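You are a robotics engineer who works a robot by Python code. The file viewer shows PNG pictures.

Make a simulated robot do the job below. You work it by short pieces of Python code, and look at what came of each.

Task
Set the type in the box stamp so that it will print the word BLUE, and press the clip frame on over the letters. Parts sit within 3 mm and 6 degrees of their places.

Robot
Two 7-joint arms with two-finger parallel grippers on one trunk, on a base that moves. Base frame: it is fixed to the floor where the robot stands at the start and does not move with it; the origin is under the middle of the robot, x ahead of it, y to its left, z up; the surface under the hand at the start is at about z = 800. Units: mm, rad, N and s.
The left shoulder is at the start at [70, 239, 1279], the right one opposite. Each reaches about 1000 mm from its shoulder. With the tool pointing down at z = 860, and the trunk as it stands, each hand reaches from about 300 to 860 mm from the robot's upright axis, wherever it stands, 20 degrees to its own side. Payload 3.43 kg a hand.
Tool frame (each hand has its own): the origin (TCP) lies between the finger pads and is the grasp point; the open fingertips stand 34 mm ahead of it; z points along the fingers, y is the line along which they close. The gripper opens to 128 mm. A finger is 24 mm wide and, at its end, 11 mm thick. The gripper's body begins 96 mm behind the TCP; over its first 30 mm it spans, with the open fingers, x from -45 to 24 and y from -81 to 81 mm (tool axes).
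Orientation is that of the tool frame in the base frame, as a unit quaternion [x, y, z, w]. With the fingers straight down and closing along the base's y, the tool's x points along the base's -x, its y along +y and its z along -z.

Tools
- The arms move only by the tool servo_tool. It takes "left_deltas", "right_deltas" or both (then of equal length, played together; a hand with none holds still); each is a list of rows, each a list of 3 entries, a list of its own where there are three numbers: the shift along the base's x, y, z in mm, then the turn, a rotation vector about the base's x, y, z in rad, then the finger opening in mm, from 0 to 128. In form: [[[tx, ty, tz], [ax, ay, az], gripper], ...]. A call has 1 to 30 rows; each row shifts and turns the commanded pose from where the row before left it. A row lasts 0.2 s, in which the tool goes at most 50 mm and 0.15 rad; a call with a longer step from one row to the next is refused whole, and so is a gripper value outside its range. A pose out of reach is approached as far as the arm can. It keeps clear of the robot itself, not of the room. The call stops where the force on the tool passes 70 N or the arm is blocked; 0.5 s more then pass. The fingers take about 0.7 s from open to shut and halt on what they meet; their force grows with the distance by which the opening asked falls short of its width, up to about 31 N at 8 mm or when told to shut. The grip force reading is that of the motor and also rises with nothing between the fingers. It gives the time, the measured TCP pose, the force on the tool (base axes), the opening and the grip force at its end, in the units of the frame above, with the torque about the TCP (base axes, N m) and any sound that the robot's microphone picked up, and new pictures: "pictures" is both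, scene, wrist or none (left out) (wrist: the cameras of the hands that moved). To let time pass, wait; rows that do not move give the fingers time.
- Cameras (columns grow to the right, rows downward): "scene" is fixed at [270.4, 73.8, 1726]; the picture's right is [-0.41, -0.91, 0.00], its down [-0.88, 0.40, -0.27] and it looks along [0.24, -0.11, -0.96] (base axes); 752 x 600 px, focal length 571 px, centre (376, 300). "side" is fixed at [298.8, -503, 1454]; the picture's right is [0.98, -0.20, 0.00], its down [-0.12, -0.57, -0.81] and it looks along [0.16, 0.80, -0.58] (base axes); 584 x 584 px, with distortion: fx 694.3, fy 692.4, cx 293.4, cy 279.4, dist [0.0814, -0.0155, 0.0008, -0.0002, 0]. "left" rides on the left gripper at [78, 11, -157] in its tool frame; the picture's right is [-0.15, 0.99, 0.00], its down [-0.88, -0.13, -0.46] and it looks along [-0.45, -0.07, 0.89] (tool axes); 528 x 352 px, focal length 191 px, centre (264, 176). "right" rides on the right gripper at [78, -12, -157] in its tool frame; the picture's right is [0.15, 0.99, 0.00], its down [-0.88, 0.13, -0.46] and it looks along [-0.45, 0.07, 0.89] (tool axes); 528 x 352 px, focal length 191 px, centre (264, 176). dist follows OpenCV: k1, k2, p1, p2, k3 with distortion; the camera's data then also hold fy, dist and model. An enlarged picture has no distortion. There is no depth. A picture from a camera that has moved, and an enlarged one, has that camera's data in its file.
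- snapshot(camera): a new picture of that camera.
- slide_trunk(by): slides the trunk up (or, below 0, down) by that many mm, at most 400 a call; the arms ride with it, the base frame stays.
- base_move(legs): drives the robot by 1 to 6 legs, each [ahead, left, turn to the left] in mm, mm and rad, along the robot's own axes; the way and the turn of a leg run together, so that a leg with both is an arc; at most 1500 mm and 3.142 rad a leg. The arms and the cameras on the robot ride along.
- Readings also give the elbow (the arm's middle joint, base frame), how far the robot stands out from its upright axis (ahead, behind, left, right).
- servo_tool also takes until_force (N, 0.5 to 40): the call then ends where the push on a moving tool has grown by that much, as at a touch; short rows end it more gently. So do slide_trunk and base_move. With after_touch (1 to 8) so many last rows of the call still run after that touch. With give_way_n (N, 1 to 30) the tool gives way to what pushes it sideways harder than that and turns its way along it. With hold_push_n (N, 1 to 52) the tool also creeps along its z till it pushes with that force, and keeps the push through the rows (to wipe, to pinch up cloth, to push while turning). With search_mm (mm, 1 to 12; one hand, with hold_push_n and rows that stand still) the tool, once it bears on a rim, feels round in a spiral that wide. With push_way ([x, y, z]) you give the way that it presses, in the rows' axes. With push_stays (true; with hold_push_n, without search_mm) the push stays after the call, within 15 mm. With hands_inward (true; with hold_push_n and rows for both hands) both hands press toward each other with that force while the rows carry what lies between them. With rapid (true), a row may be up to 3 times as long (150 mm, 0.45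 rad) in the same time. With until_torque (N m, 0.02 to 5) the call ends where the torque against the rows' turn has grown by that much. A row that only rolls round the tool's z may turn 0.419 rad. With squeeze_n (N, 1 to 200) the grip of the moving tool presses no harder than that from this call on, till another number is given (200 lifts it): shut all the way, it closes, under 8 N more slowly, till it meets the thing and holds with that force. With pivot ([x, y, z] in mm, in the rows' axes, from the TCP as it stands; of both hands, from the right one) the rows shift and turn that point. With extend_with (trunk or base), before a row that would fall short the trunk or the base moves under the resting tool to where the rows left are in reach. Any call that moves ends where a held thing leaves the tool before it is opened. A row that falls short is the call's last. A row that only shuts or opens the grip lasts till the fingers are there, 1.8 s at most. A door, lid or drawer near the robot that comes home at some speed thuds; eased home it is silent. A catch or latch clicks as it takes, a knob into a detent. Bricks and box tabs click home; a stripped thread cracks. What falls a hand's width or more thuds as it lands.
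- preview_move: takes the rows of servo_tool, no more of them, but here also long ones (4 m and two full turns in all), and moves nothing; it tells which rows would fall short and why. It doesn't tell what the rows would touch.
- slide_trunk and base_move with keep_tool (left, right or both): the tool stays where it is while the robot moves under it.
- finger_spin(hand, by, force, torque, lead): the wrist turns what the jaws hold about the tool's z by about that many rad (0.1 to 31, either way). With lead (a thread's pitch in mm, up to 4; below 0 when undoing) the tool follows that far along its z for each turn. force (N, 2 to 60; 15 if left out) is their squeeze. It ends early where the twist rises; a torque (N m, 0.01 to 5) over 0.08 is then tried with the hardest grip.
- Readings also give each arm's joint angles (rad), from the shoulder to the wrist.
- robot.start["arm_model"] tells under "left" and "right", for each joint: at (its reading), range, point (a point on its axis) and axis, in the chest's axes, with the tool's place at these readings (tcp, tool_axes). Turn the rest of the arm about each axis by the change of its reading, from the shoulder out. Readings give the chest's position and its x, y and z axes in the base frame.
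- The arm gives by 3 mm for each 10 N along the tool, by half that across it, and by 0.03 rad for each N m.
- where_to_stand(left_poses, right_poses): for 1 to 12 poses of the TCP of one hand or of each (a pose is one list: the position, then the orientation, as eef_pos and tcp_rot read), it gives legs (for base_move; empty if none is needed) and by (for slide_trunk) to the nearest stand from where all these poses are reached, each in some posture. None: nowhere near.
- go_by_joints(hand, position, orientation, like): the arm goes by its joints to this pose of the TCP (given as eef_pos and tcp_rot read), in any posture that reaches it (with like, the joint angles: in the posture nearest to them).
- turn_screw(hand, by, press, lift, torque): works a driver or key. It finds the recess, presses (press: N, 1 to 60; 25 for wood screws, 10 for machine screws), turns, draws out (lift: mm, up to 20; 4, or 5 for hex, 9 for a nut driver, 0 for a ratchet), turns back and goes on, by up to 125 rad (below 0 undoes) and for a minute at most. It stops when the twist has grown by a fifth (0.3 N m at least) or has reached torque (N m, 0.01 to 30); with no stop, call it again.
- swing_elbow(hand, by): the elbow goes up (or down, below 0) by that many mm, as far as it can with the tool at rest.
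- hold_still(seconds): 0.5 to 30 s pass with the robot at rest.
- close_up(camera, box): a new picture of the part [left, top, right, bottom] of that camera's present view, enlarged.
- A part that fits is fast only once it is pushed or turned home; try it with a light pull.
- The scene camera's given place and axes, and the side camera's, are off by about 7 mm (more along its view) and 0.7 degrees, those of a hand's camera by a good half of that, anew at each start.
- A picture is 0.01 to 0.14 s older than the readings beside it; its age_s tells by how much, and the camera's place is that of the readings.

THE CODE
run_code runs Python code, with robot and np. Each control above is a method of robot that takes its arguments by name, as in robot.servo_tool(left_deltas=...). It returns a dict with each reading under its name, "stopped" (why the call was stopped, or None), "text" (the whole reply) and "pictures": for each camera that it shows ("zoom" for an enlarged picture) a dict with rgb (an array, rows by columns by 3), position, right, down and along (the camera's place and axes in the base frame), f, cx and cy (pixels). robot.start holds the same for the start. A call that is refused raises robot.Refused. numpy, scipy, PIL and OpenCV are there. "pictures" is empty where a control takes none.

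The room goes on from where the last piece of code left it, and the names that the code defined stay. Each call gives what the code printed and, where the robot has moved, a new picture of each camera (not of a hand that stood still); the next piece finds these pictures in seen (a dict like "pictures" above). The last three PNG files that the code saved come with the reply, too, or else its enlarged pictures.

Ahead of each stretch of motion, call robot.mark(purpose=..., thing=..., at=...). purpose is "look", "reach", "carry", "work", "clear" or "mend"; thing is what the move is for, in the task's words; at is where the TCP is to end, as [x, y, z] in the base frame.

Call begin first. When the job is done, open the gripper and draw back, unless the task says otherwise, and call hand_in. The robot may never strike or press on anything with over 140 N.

Request:
begin()

```text
The code runs in /workdir/runs/start0.
time: 0.0
left_eef_pos: [730.9, 70.0, 1116.8]
left_tcp_rot: [0.0, 1.0, 0.0, -0.001]
left_force: [0.0, 0.1, 0.5]
left_moment: [-0.01, -0.01, 0.0]
left_width: 128.3
left_gripper_force: 0.1
left_joint angles: [2.023, 0.119, -2.304, 1.14, -0.843, 1.23, -2.423]
left_elbow: [465.7, 266.9, 1448.7]
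right_eef_pos: [538.5, -174.2, 1116.9]
right_tcp_rot: [0.0, 1.0, 0.0, -0.001]
right_force: [0.9, -0.1, 0.2]
right_moment: [-0.02, 0.01, 0.03]
right_width: 128.0
right_gripper_force: 0.0
right_joint angles: [1.342, 0.613, -1.037, 2.007, -1.58, 2.011, -1.799]
right_elbow: [431.2, -462.8, 1210.1]
trunk travel left (down, up): [-759.0, 181.0]
robot x, y, heading: [1.2, -0.6, -0.002]
stands out: [788.0, 299.0, 352.0, 546.0]
chest position: [5.9, -1.2, 1279.0]
chest axes: [[1.0, 0.0, -0.0048], [0.0, 1.0, 0.0007], [0.0048, -0.0007, 1.0]]
at 0 s; pictures: scene, right, left, side
```

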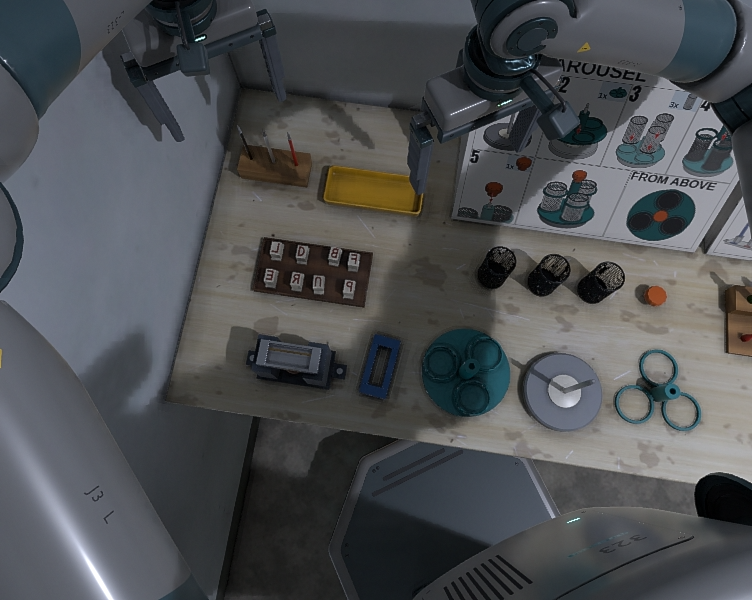

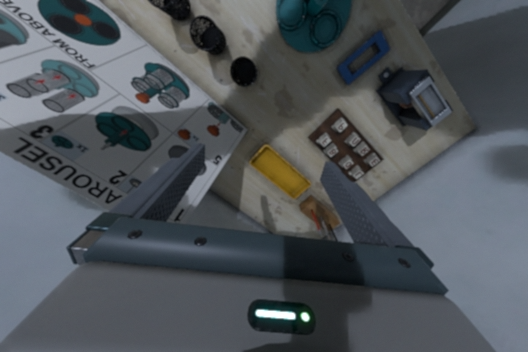

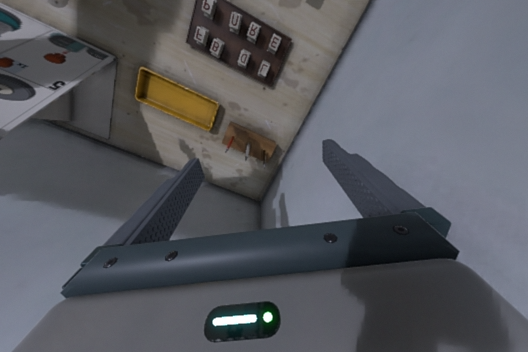

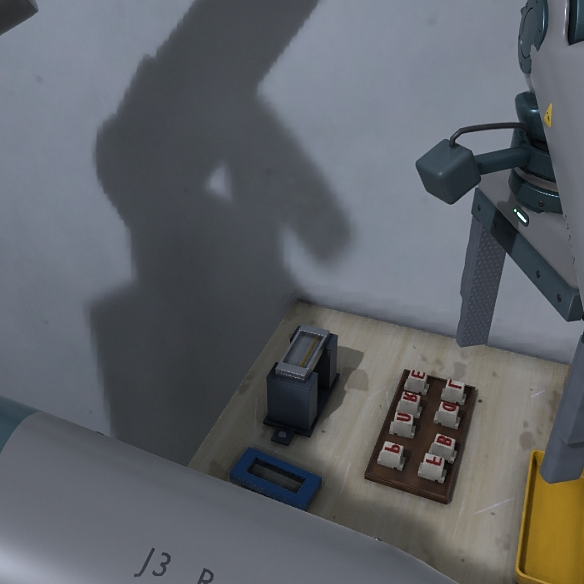

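```python
from PIL import Image
import cv2
def save(p,name): Image.fromarray(np.asarray(p['rgb']).astype(np.uint8)).save(name)
print(robot.start.keys())
for k,v in robot.start['pictures'].items(): print(k,{a:(np.round(b,4).tolist() if a!='rgb' and not isinstance(b,str) else None) for a,b in v.items()})
Z={}
for n,cam,box in [('s_tray','scene',[245,215,385,327]),('s_stamp','scene',[235,315,365,419]),('d_stamp','side',[240,310,370,450])]:
    r=robot.close_up(camera=cam,box=box); Z[n]=r['pictures']['zoom']; save(Z[n],n+'.png'); print(r['text'])
```

```text
dict_keys(['stopped', 'text', 'time', 'left_eef_pos', 'left_tcp_rot', 'left_force', 'left_moment', 'left_width', 'left_gripper_force', 'left_joint angles', 'left_elbow', 'right_eef_pos', 'right_tcp_rot', 'right_force', 'right_moment', 'right_width', 'right_gripper_force', 'right_joint angles', 'right_elbow', 'trunk travel left (down, up)', 'robot x, y, heading', 'stands out', 'chest position', 'chest axes', 'pictures', 'arm_model'])
scene {'position': [270.4, 73.8, 1726.0], 'right': [-0.4124, -0.911, 0.0], 'down': [-0.8782, 0.3976, -0.2659], 'along': [0.2422, -0.1097, -0.964], 'f': 571.0, 'cx': 376.0, 'cy': 300.0, 'age_s': 0.098, 'rgb': None}
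right {'position': [460.4, -186.3, 1274.5], 'right': [-0.1468, 0.9892, -0.0], 'down': [0.8806, 0.1307, 0.4556], 'along': [0.4506, 0.0668, -0.8902], 'f': 191.4, 'cx': 264.0, 'cy': 176.0, 'age_s': 0.097, 'rgb': None}
left {'position': [653.4, 82.9, 1273.8], 'right': [0.1478, 0.9891, 0.0014], 'down': [0.8811, -0.1323, 0.4541], 'along': [0.4493, -0.0659, -0.891], 'f': 191.4, 'cx': 264.0, 'cy': 176.0, 'age_s': 0.092, 'rgb': None}
side {'position': [298.8, -503.0, 1454.0], 'right': [0.98, -0.1989, 0.0], 'down': [-0.1155, -0.569, -0.8142], 'along': [0.162, 0.7979, -0.5806], 'f': 694.3, 'cx': 293.4, 'cy': 279.4, 'fy': 692.4, 'dist': [0.0814, -0.0155, 0.0008, -0.0002, 0.0], 'model': None, 'age_s': 0.072, 'rgb': None}
5.36 times; it has an f, cx and cy of its own
5.77 times; it has an f, cx and cy of its own
4.19 times; it has an f, cx and cy of its own
at 0 s; pictures: s_tray.png, s_stamp.png, d_stamp.png
```

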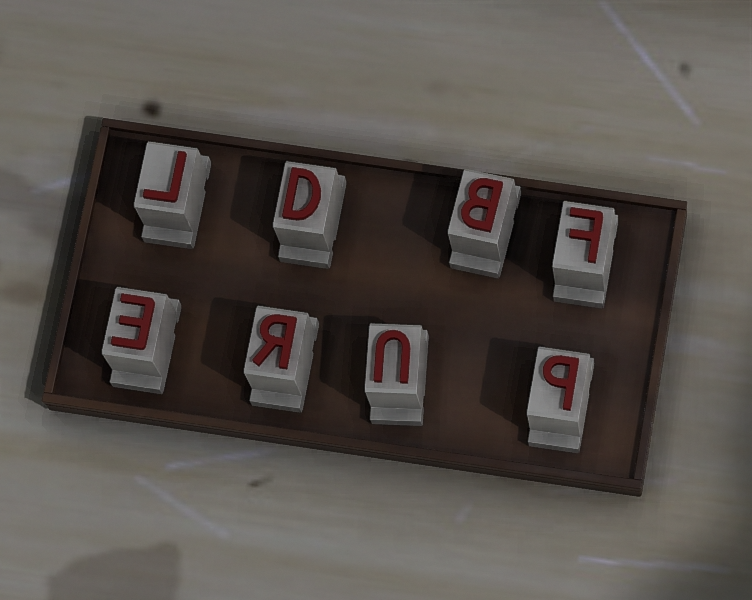

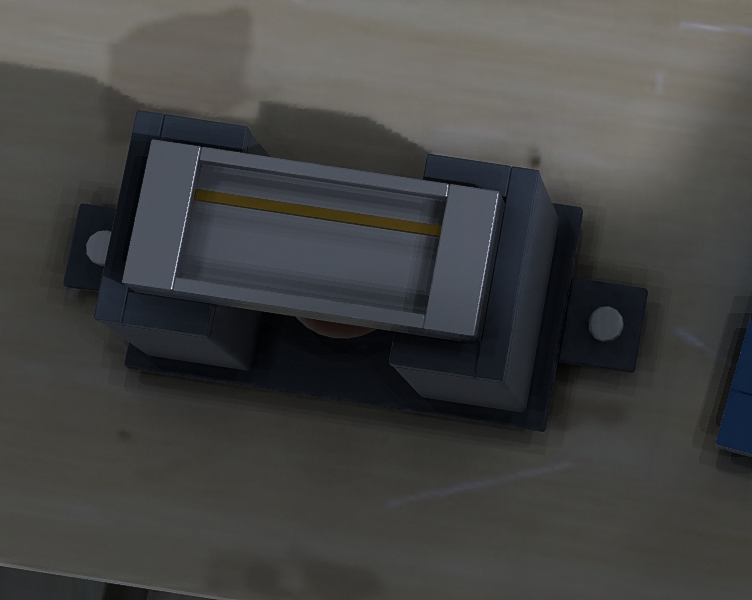

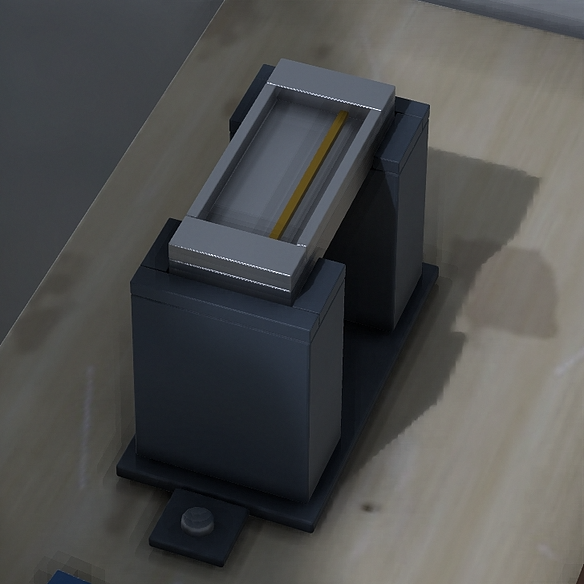

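```python
for n,cam,box in [('d_tray','side',[355,365,495,505]),('d_frame','side',[220,425,330,535]),('s_frame','scene',[330,325,430,405])]:
    r=robot.close_up(camera=cam,box=box); Z[n]=r['pictures']['zoom']; save(Z[n],n+'.png'); print(r['text'])
print(robot.start['arm_model'])
```

```text
4.20 times; it has an f, cx and cy of its own
5.34 times; it has an f, cx and cy of its own
7.50 times; it has an f, cx and cy of its own
{'left': {'at': [2.02319, 0.11903, -2.30418, 1.14022, -0.84299, 1.23046, -2.42269], 'range': [[-1.15192, 2.96706], [-0.40143, 2.56563], [-2.56563, 2.56563], [0.03491, 2.51327], [-2.86234, 2.86234], [-2.00713, 2.00713], [-3.00197, 3.00197]], 'point': [[63.9, 164.2, 0.6], [63.9, 240.4, 0.5], [178.4, 255.7, 56.8], [457.8, 267.3, 169.9], [555.8, 214.0, 155.3], [718.9, 71.9, 80.4], [719.4, 71.9, 25.4]], 'axis': [[0.0, -1.0, 0.0007], [-0.4414, 0.0007, 0.8973], [-0.891, -0.1191, -0.4382], [0.2565, 0.6642, -0.7022], [-0.7124, 0.6209, 0.3271], [0.6584, 0.7527, 0.0051], [-0.0087, 0.0008, 1.0]], 'slides': [False, False, False, False, False, False, False], 'tcp': [721.0, 71.7, -155.6], 'tool_axes': [[-1.0, -0.0002, -0.0087], [-0.0002, 1.0, -0.0008], [0.0087, -0.0008, -1.0]]}, 'right': {'at': [1.34303, 0.61261, -1.03655, 2.00765, -1.58022, 2.01062, -1.79996], 'range': [[-1.15192, 2.96706], [-0.40143, 2.56563], [-2.56563, 2.56563], [0.03491, 2.51327], [-2.86234, 2.86234], [-2.00713, 2.00713], [-3.00197, 3.00197]], 'point': [[63.9, -162.4, 0.8], [63.9, -238.5, 0.8], [166.4, -312.4, -22.4], [425.1, -461.9, -63.9], [478.7, -374.3, -17.9], [524.8, -172.5, 79.8], [525.3, -172.5, 24.8]], 'axis': [[0.0, -1.0, 0.0007], [-0.2212, -0.0007, -0.9752], [0.7979, -0.5752, -0.1805], [-0.0952, -0.416, 0.9044], [0.2018, 0.8816, 0.4267], [-0.9738, 0.2271, -0.0085], [0.0086, -0.0008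, -1.0]], 'slides': [False, False, False, False, False, False, False], 'tcp': [526.9, -172.7, -156.2], 'tool_axes': [[-1.0, -0.0001, -0.0086], [-0.0001, 1.0, -0.0008], [0.0086, -0.0008, -1.0]]}}
at 0 s; pictures: d_tray.png, d_frame.png, s_frame.png
```

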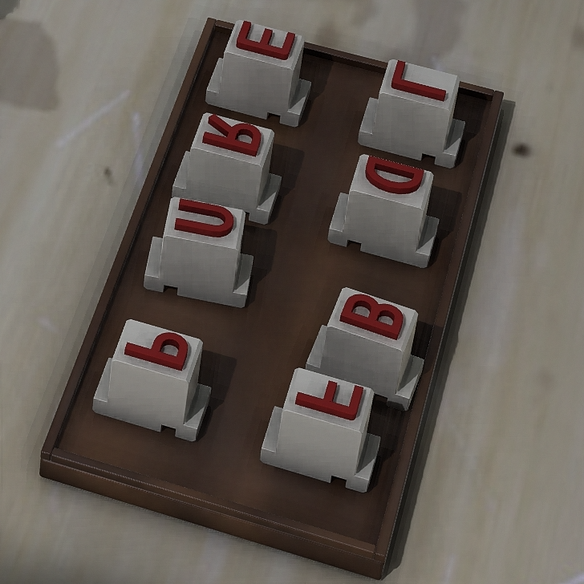

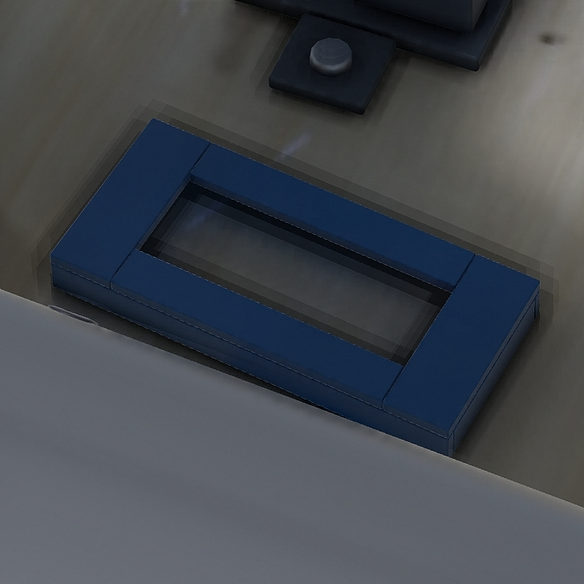

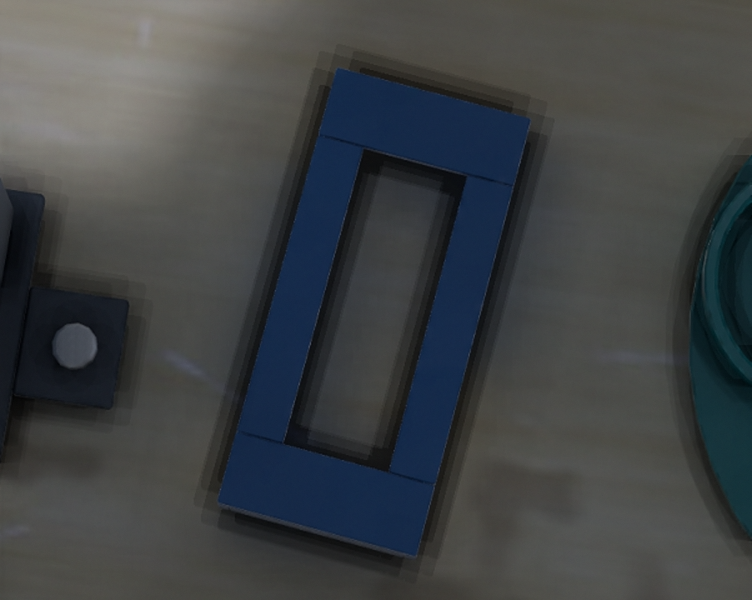

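```python
def zoom(n,cam,box,gain=1.0,sv=True):
    r=robot.close_up(camera=cam,box=[float(b) for b in box]); Z[n]=r['pictures']['zoom']
    if sv:
        im=np.asarray(Z[n]['rgb']).astype(float)/255
        Image.fromarray((np.clip(im**0.8*gain,0,1)*255).astype(np.uint8)).save(n+'.png')
    return Z[n]
zoom('r_stamp','right',[360,55,480,135],1.3)
zoom('l_tray','left',[175,0,307,88],1.2)
zoom('d_fing','side',[400,150,584,500],1.2)
for n in ['r_stamp','l_tray','d_fing','d_stamp','s_stamp']:
    print(n,Z[n]['rgb'].shape,{a:(np.round(b,4).tolist() if a!='rgb' and not isinstance(b,str) else None) for a,b in Z[n].items()})
```

```text
r_stamp (352, 528, 3) {'position': [460.4, -186.3, 1274.5], 'right': [-0.1468, 0.9892, -0.0], 'down': [0.8806, 0.1307, 0.4556], 'along': [0.4506, 0.0668, -0.8902], 'f': 842.1, 'cx': -422.4, 'cy': 532.4, 'age_s': 0.097, 'rgb': None}
l_tray (352, 528, 3) {'position': [653.4, 82.9, 1273.8], 'right': [0.1478, 0.9891, 0.0014], 'down': [0.8811, -0.1323, 0.4541], 'along': [0.4493, -0.0659, -0.891], 'f': 765.6, 'cx': 356.0, 'cy': 704.0, 'age_s': 0.092, 'rgb': None}
d_fing (584, 584, 3) {'position': [298.8, -503.0, 1454.0], 'right': [0.98, -0.1989, 0.0], 'down': [-0.1155, -0.569, -0.8142], 'along': [0.162, 0.7979, -0.5806], 'f': 1164.9, 'cx': 78.4, 'cy': 216.7, 'age_s': 0.072, 'rgb': None}
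d_stamp (584, 584, 3) {'position': [298.8, -503.0, 1454.0], 'right': [0.98, -0.1989, 0.0], 'down': [-0.1155, -0.569, -0.8142], 'along': [0.162, 0.7979, -0.5806], 'f': 2907.0, 'cx': 243.5, 'cy': -128.4, 'age_s': 0.072, 'rgb': None}
s_stamp (600, 752, 3) {'position': [270.4, 73.8, 1726.0], 'right': [-0.4124, -0.911, 0.0], 'down': [-0.8782, 0.3976, -0.2659], 'along': [0.2422, -0.1097, -0.964], 'f': 3294.5, 'cx': 814.5, 'cy': -86.5, 'age_s': 0.098, 'rgb': None}
at 0 s; pictures: r_stamp.png, l_tray.png, d_fing.png
```

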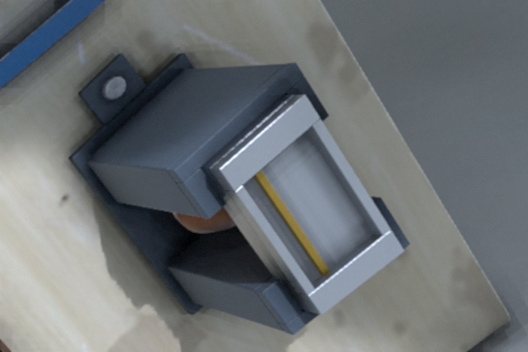

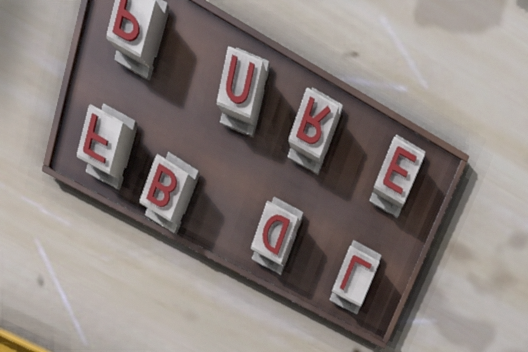

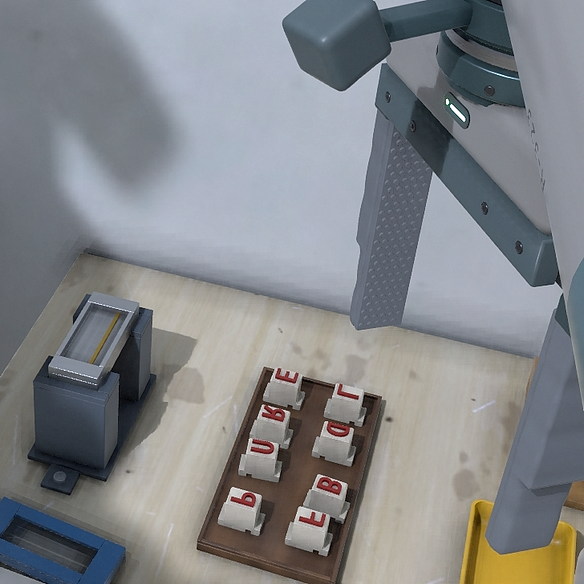

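```python
from scipy.spatial.transform import Rotation as Rot
from scipy.optimize import least_squares
np.set_printoptions(precision=2,suppress=True,linewidth=160)
def camR(p):
    M=np.array([p['right'],p['down'],p['along']],float).T
    u,s,vt=np.linalg.svd(M); return u@vt
def ray(p,uv):
    d=camR(p)@np.array([(uv[0]-p['cx'])/p['f'],(uv[1]-p['cy'])/p['f'],1]); return np.array(p['position'],float),d/np.linalg.norm(d)
def onz(p,uv,z):
    o,d=ray(p,uv); return o+d*(z-o[2])/d[2]
def proj(p,X):
    q=(np.atleast_2d(X)-np.array(p['position']))@camR(p); return np.c_[p['cx']+p['f']*q[:,0]/q[:,2],p['cy']+p['f']*q[:,1]/q[:,2]]
def tri(obs):
    A=np.zeros((3,3));b=np.zeros(3);rs=[]
    for p,uv in obs:
        o,d=ray(p,uv);M=np.eye(3)-np.outer(d,d);A+=M;b+=M@o;rs.append((o,M))
    X=np.linalg.solve(A,b); return X,[round(float(np.linalg.norm(M@(X-o))),1) for o,M in rs]
pts={'A':[('s_stamp',(152,140)),('d_stamp',(395,86)),('r_stamp',(320,315))],
'B':[('s_stamp',(502,191)),('d_stamp',(307,247)),('r_stamp',(219,168))],
'C':[('s_stamp',(478,335)),('d_stamp',(181,217)),('r_stamp',(305,95))],
'D':[('s_stamp',(123,284)),('d_stamp',(281,58)),('r_stamp',(402,247))],
'f1':[('s_frame',(337,68)),('d_frame',(540,281))],
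'f2':[('s_frame',(531,119)),('d_frame',(450,436))],
'f4':[('s_frame',(219,502)),('d_frame',(153,118))],
'f3':[('s_frame',(417,552)),('d_frame',(51,259))],
't1':[('s_tray',(103,118)),('d_tray',(503,92)),('l_tray',(388,347))],
't2':[('s_tray',(686,201)),('d_tray',(382,560)),('l_tray',(43,168))],
't4':[('s_tray',(44,396)),('d_tray',(208,18)),('l_tray',(468,157))],
}
for k,v in pts.items(): print(k,*tri([(Z[n],uv) for n,uv in v]))
S=robot.start['pictures']
for uv in [(165,400),(240,88),(752,488),(480,120)]: print(uv,onz(S['scene'],uv,800))
def big(n,cam,box,scale=2,gain=1.2,gam=0.7):
    p=zoom(n,cam,box,sv=False); show(p,n,scale,gain,gam); return p
def show(p,n,scale=2,gain=1.2,gam=0.7,lines=None,crop=None):
    im=np.clip((np.asarray(p['rgb']).astype(float)/255)**gam*gain,0,1)
    im=cv2.resize((im*255).astype(np.uint8),None,fx=scale,fy=scale,interpolation=cv2.INTER_CUBIC)
    if lines is not None:
        for a,b in lines:
            cv2.line(im,tuple(int(round(x*scale*16-8)) for x in a),tuple(int(round(x*scale*16-8)) for x in b),(0,255,0),1,cv2.LINE_AA,4)
    if crop is not None: im=im[int(crop[1]*scale):int(crop[3]*scale),int(crop[0]*scale):int(crop[2]*scale)]
    Image.fromarray(im).save(n+'.png')
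big('d_st2','side',[255,310,352,407]);
big('d_l1','side',[385,365,482,462]);
big('d_l2','side',[365,405,462,502]);
```

```text
A [491.54 161.56 884.92] [5.6, 10.6, 5.3]
B [442.37  82.98 893.86] [3.0, 6.3, 3.6]
C [411.01 103.48 893.1 ] [3.1, 7.1, 4.2]
D [459.43 181.92 884.46] [5.7, 9.8, 4.3]
f1 [440.57  -4.44 810.91] [7.8, 7.8]
f2 [413.28 -38.39 809.99] [7.6, 7.6]
f4 [365.71  56.68 810.5 ] [7.5, 7.5]
f3 [338.65  22.63 810.02] [7.7, 7.7]
t1 [672.15  98.87 811.  ] [8.5, 8.6, 0.4]
t2 [568.06 -60.06 813.68] [9.4, 8.3, 1.5]
t4 [592.95 149.2  811.14] [9.0, 9.1, 0.3]
(165, 400) [491.07 345.56 800.  ]
(240, 88) [983.67  30.66 800.  ]
(752, 488) [ -10.08 -435.78  800.  ]
(480, 120) [ 737.45 -348.    800.  ]
at 0 s; pictures: d_st2.png, d_l1.png, d_l2.png
```

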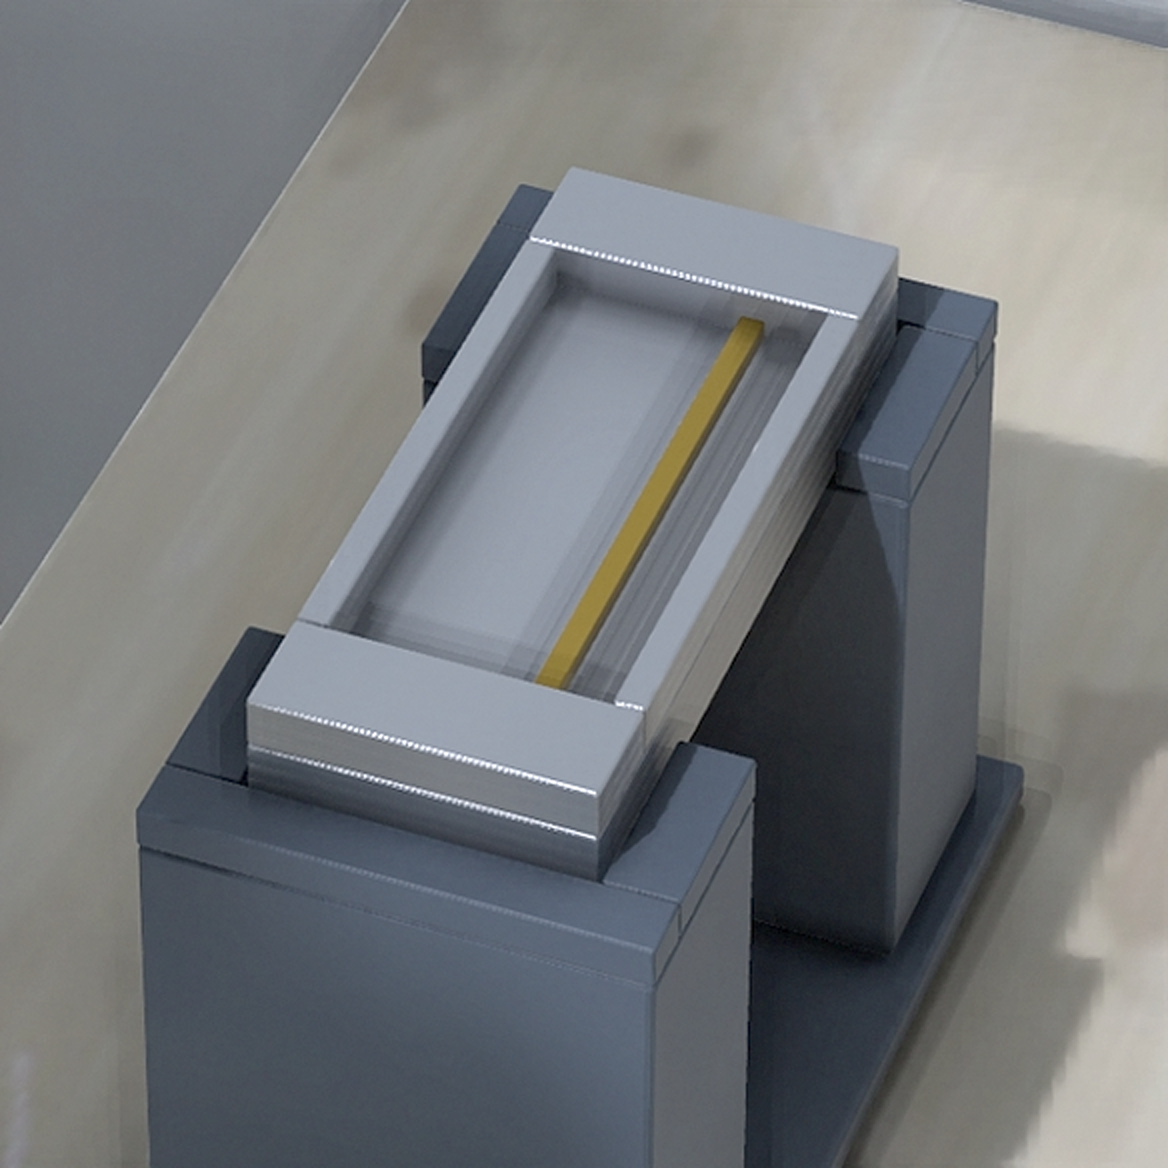

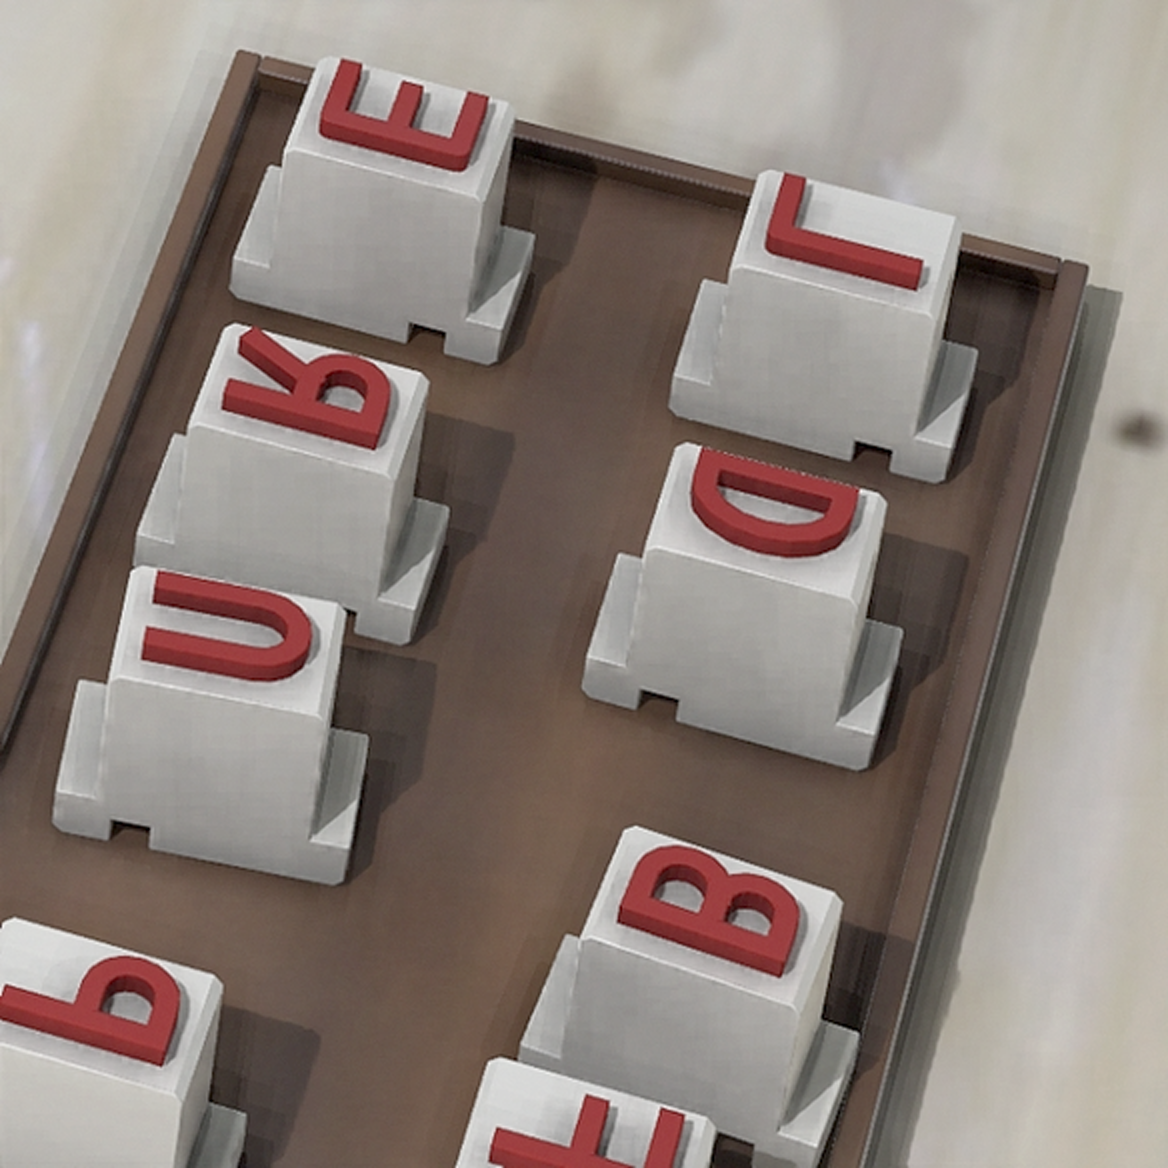

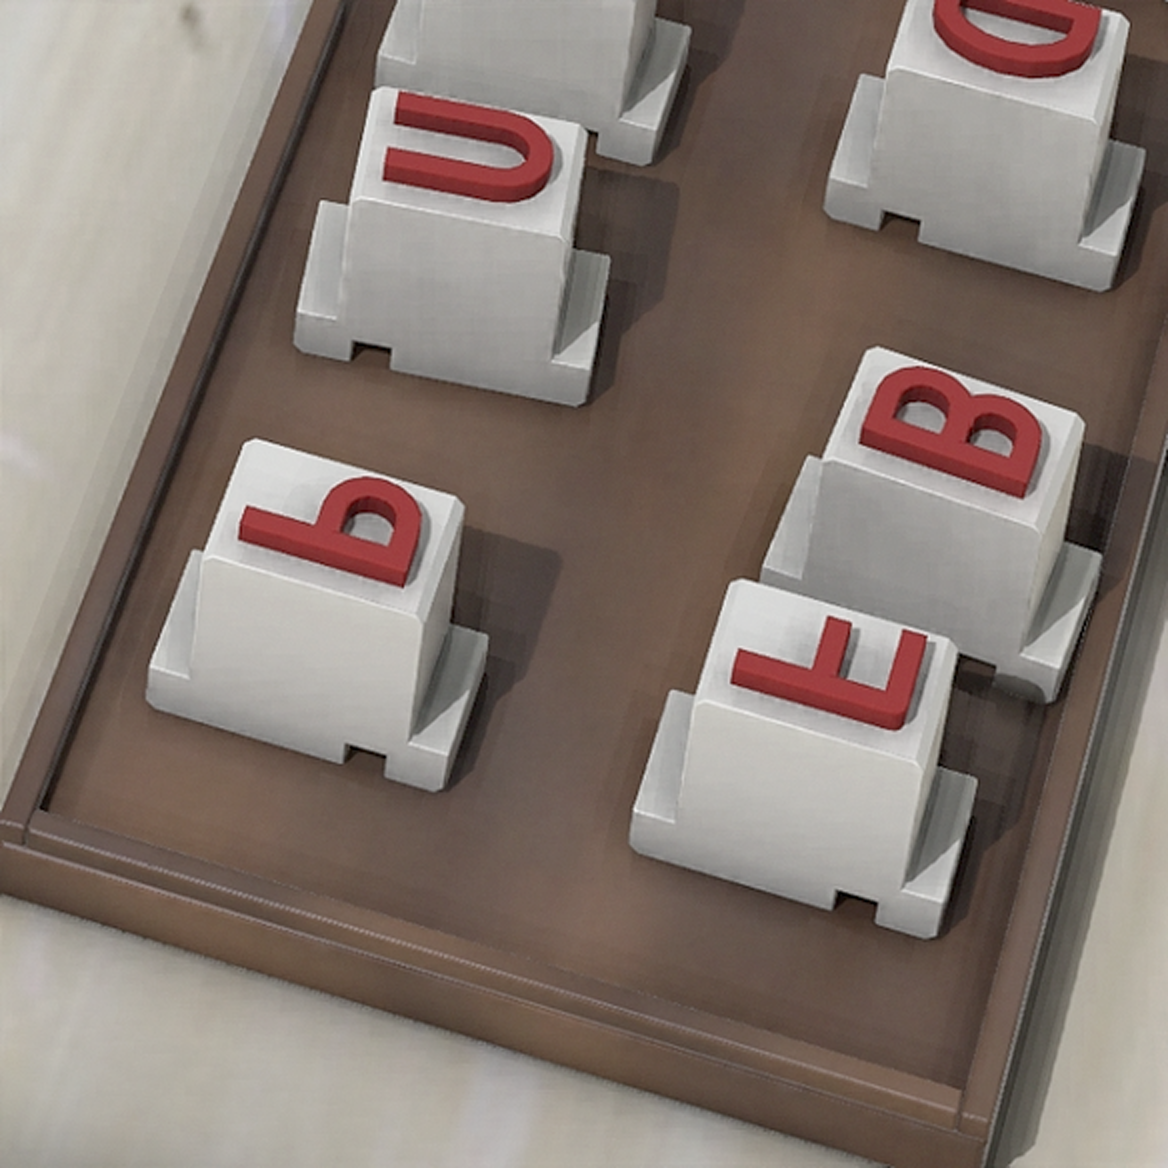

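```python
big('s_st2','scene',[228,305,354,405]);
big('s_tr2','scene',[248,222,374,322]);
big('r_st2','right',[382,68,470,127],scale=2.5);
```

```text
at 0 s; pictures: s_st2.png, s_tr2.png, r_st2.png
```

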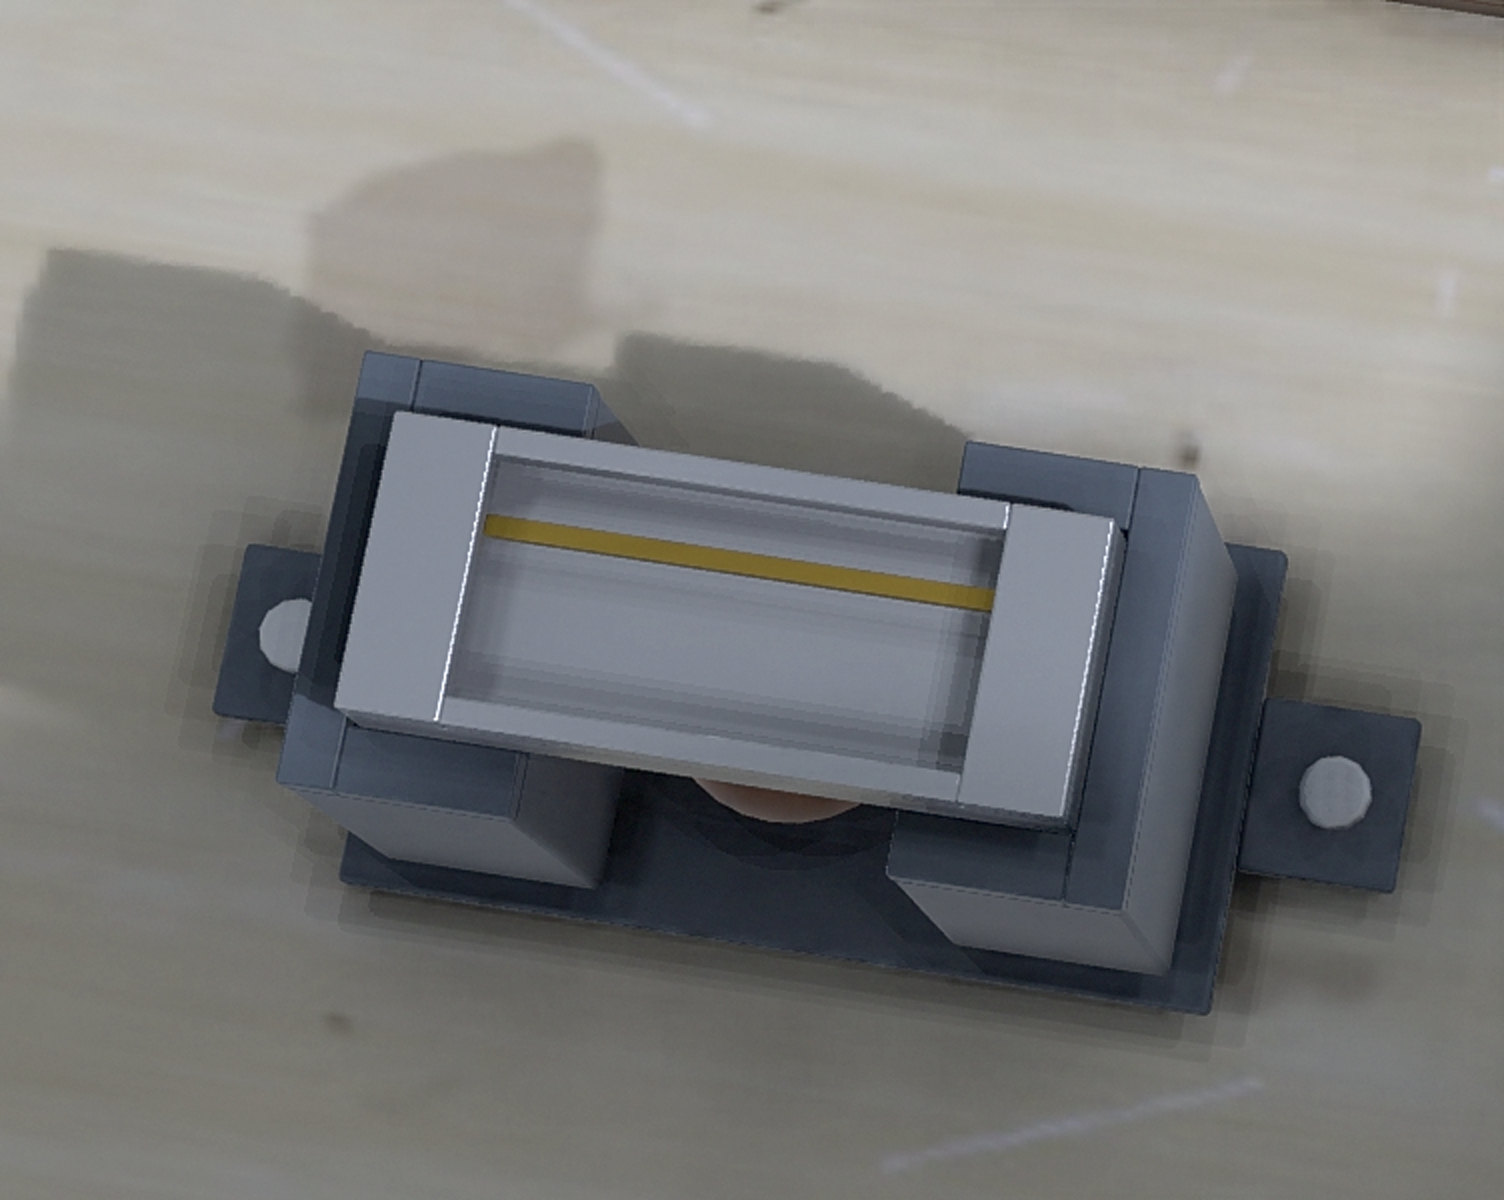

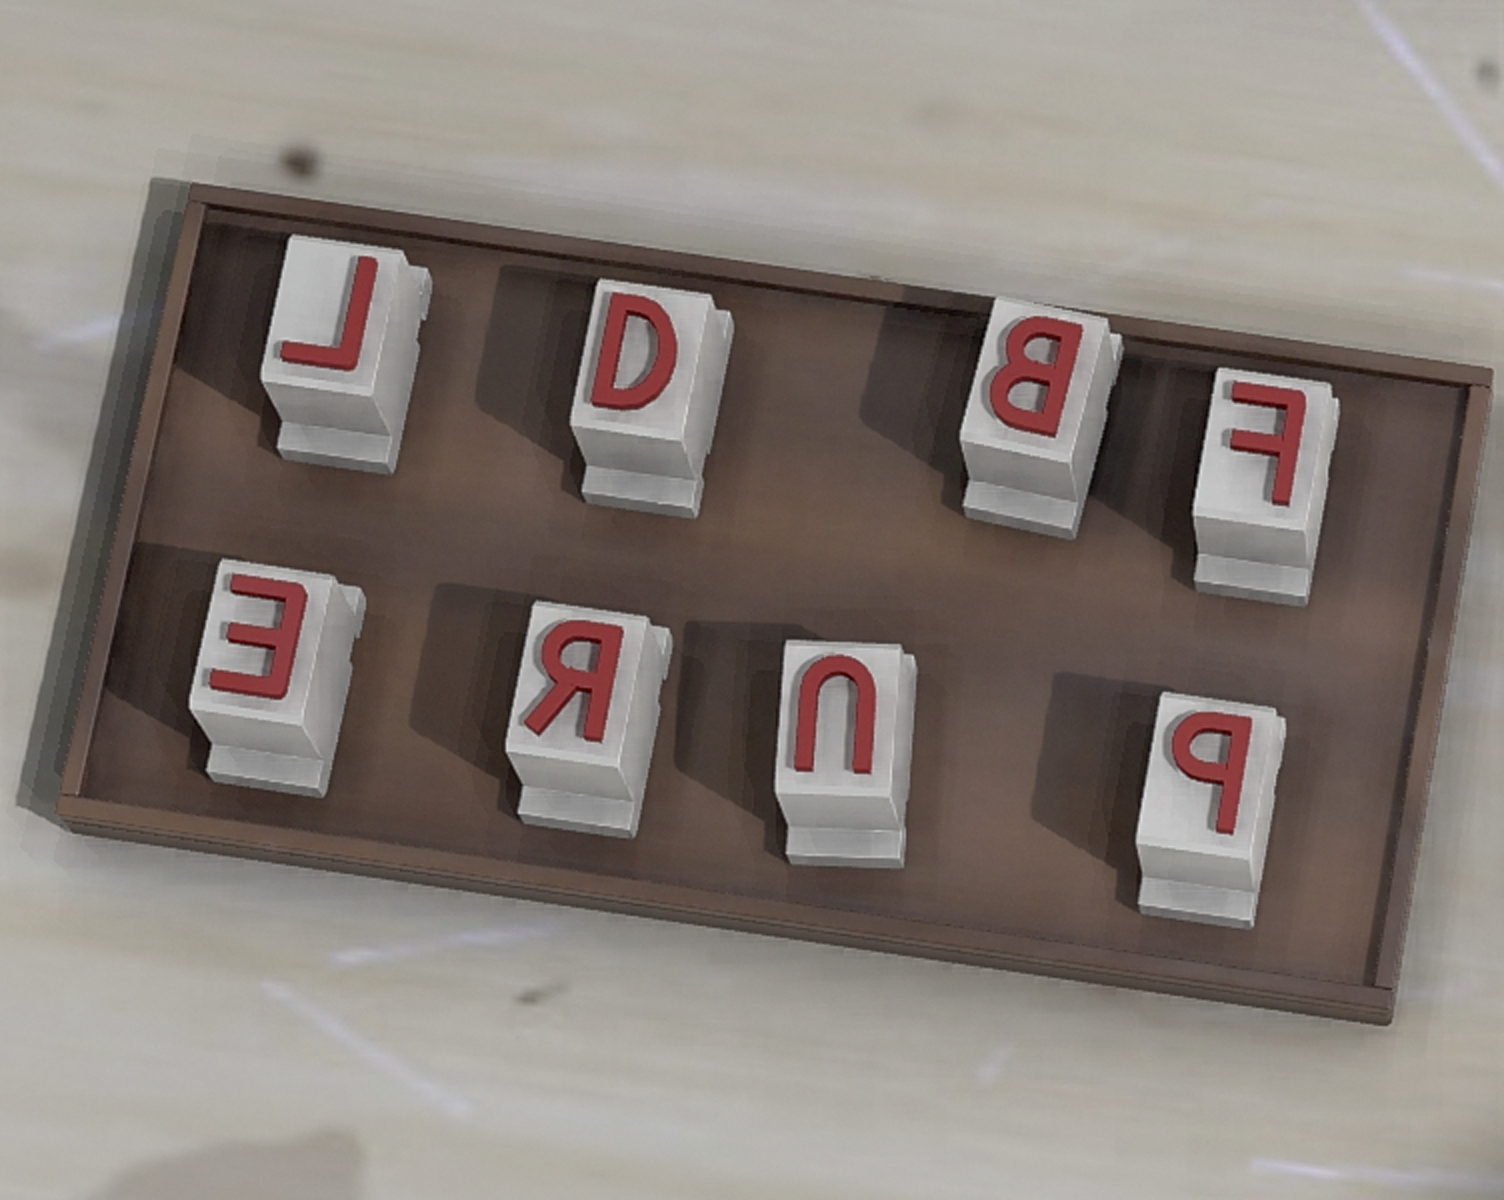

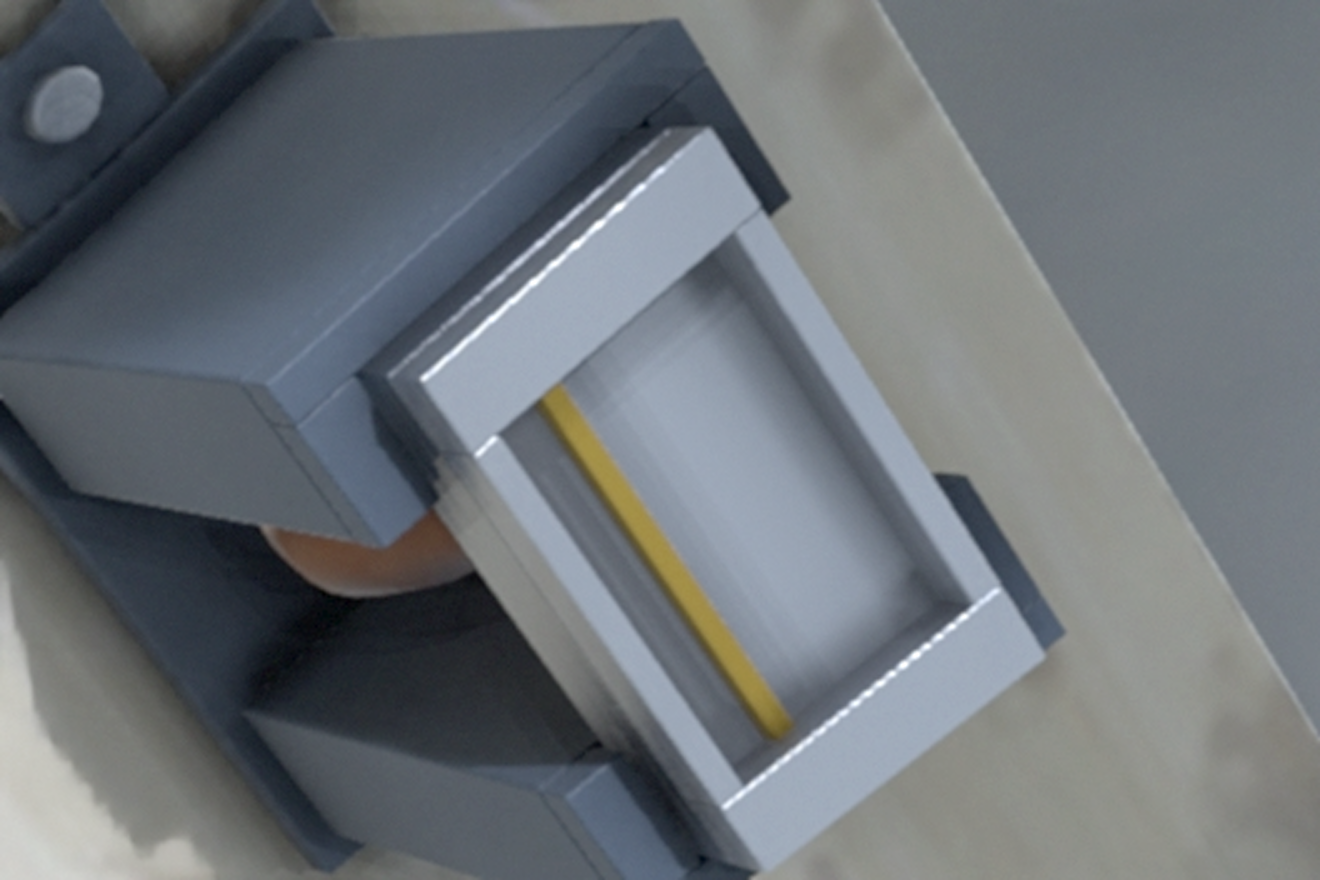

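```python
big('r_tr2','right',[290,108,398,180],scale=2.5);
big('r_fr2','right',[322,28,410,87],scale=2.5);
big('l_tr2','left',[200,5,300,72],scale=2.5);
```

```text
at 0 s; pictures: r_tr2.png, r_fr2.png, l_tr2.png
```

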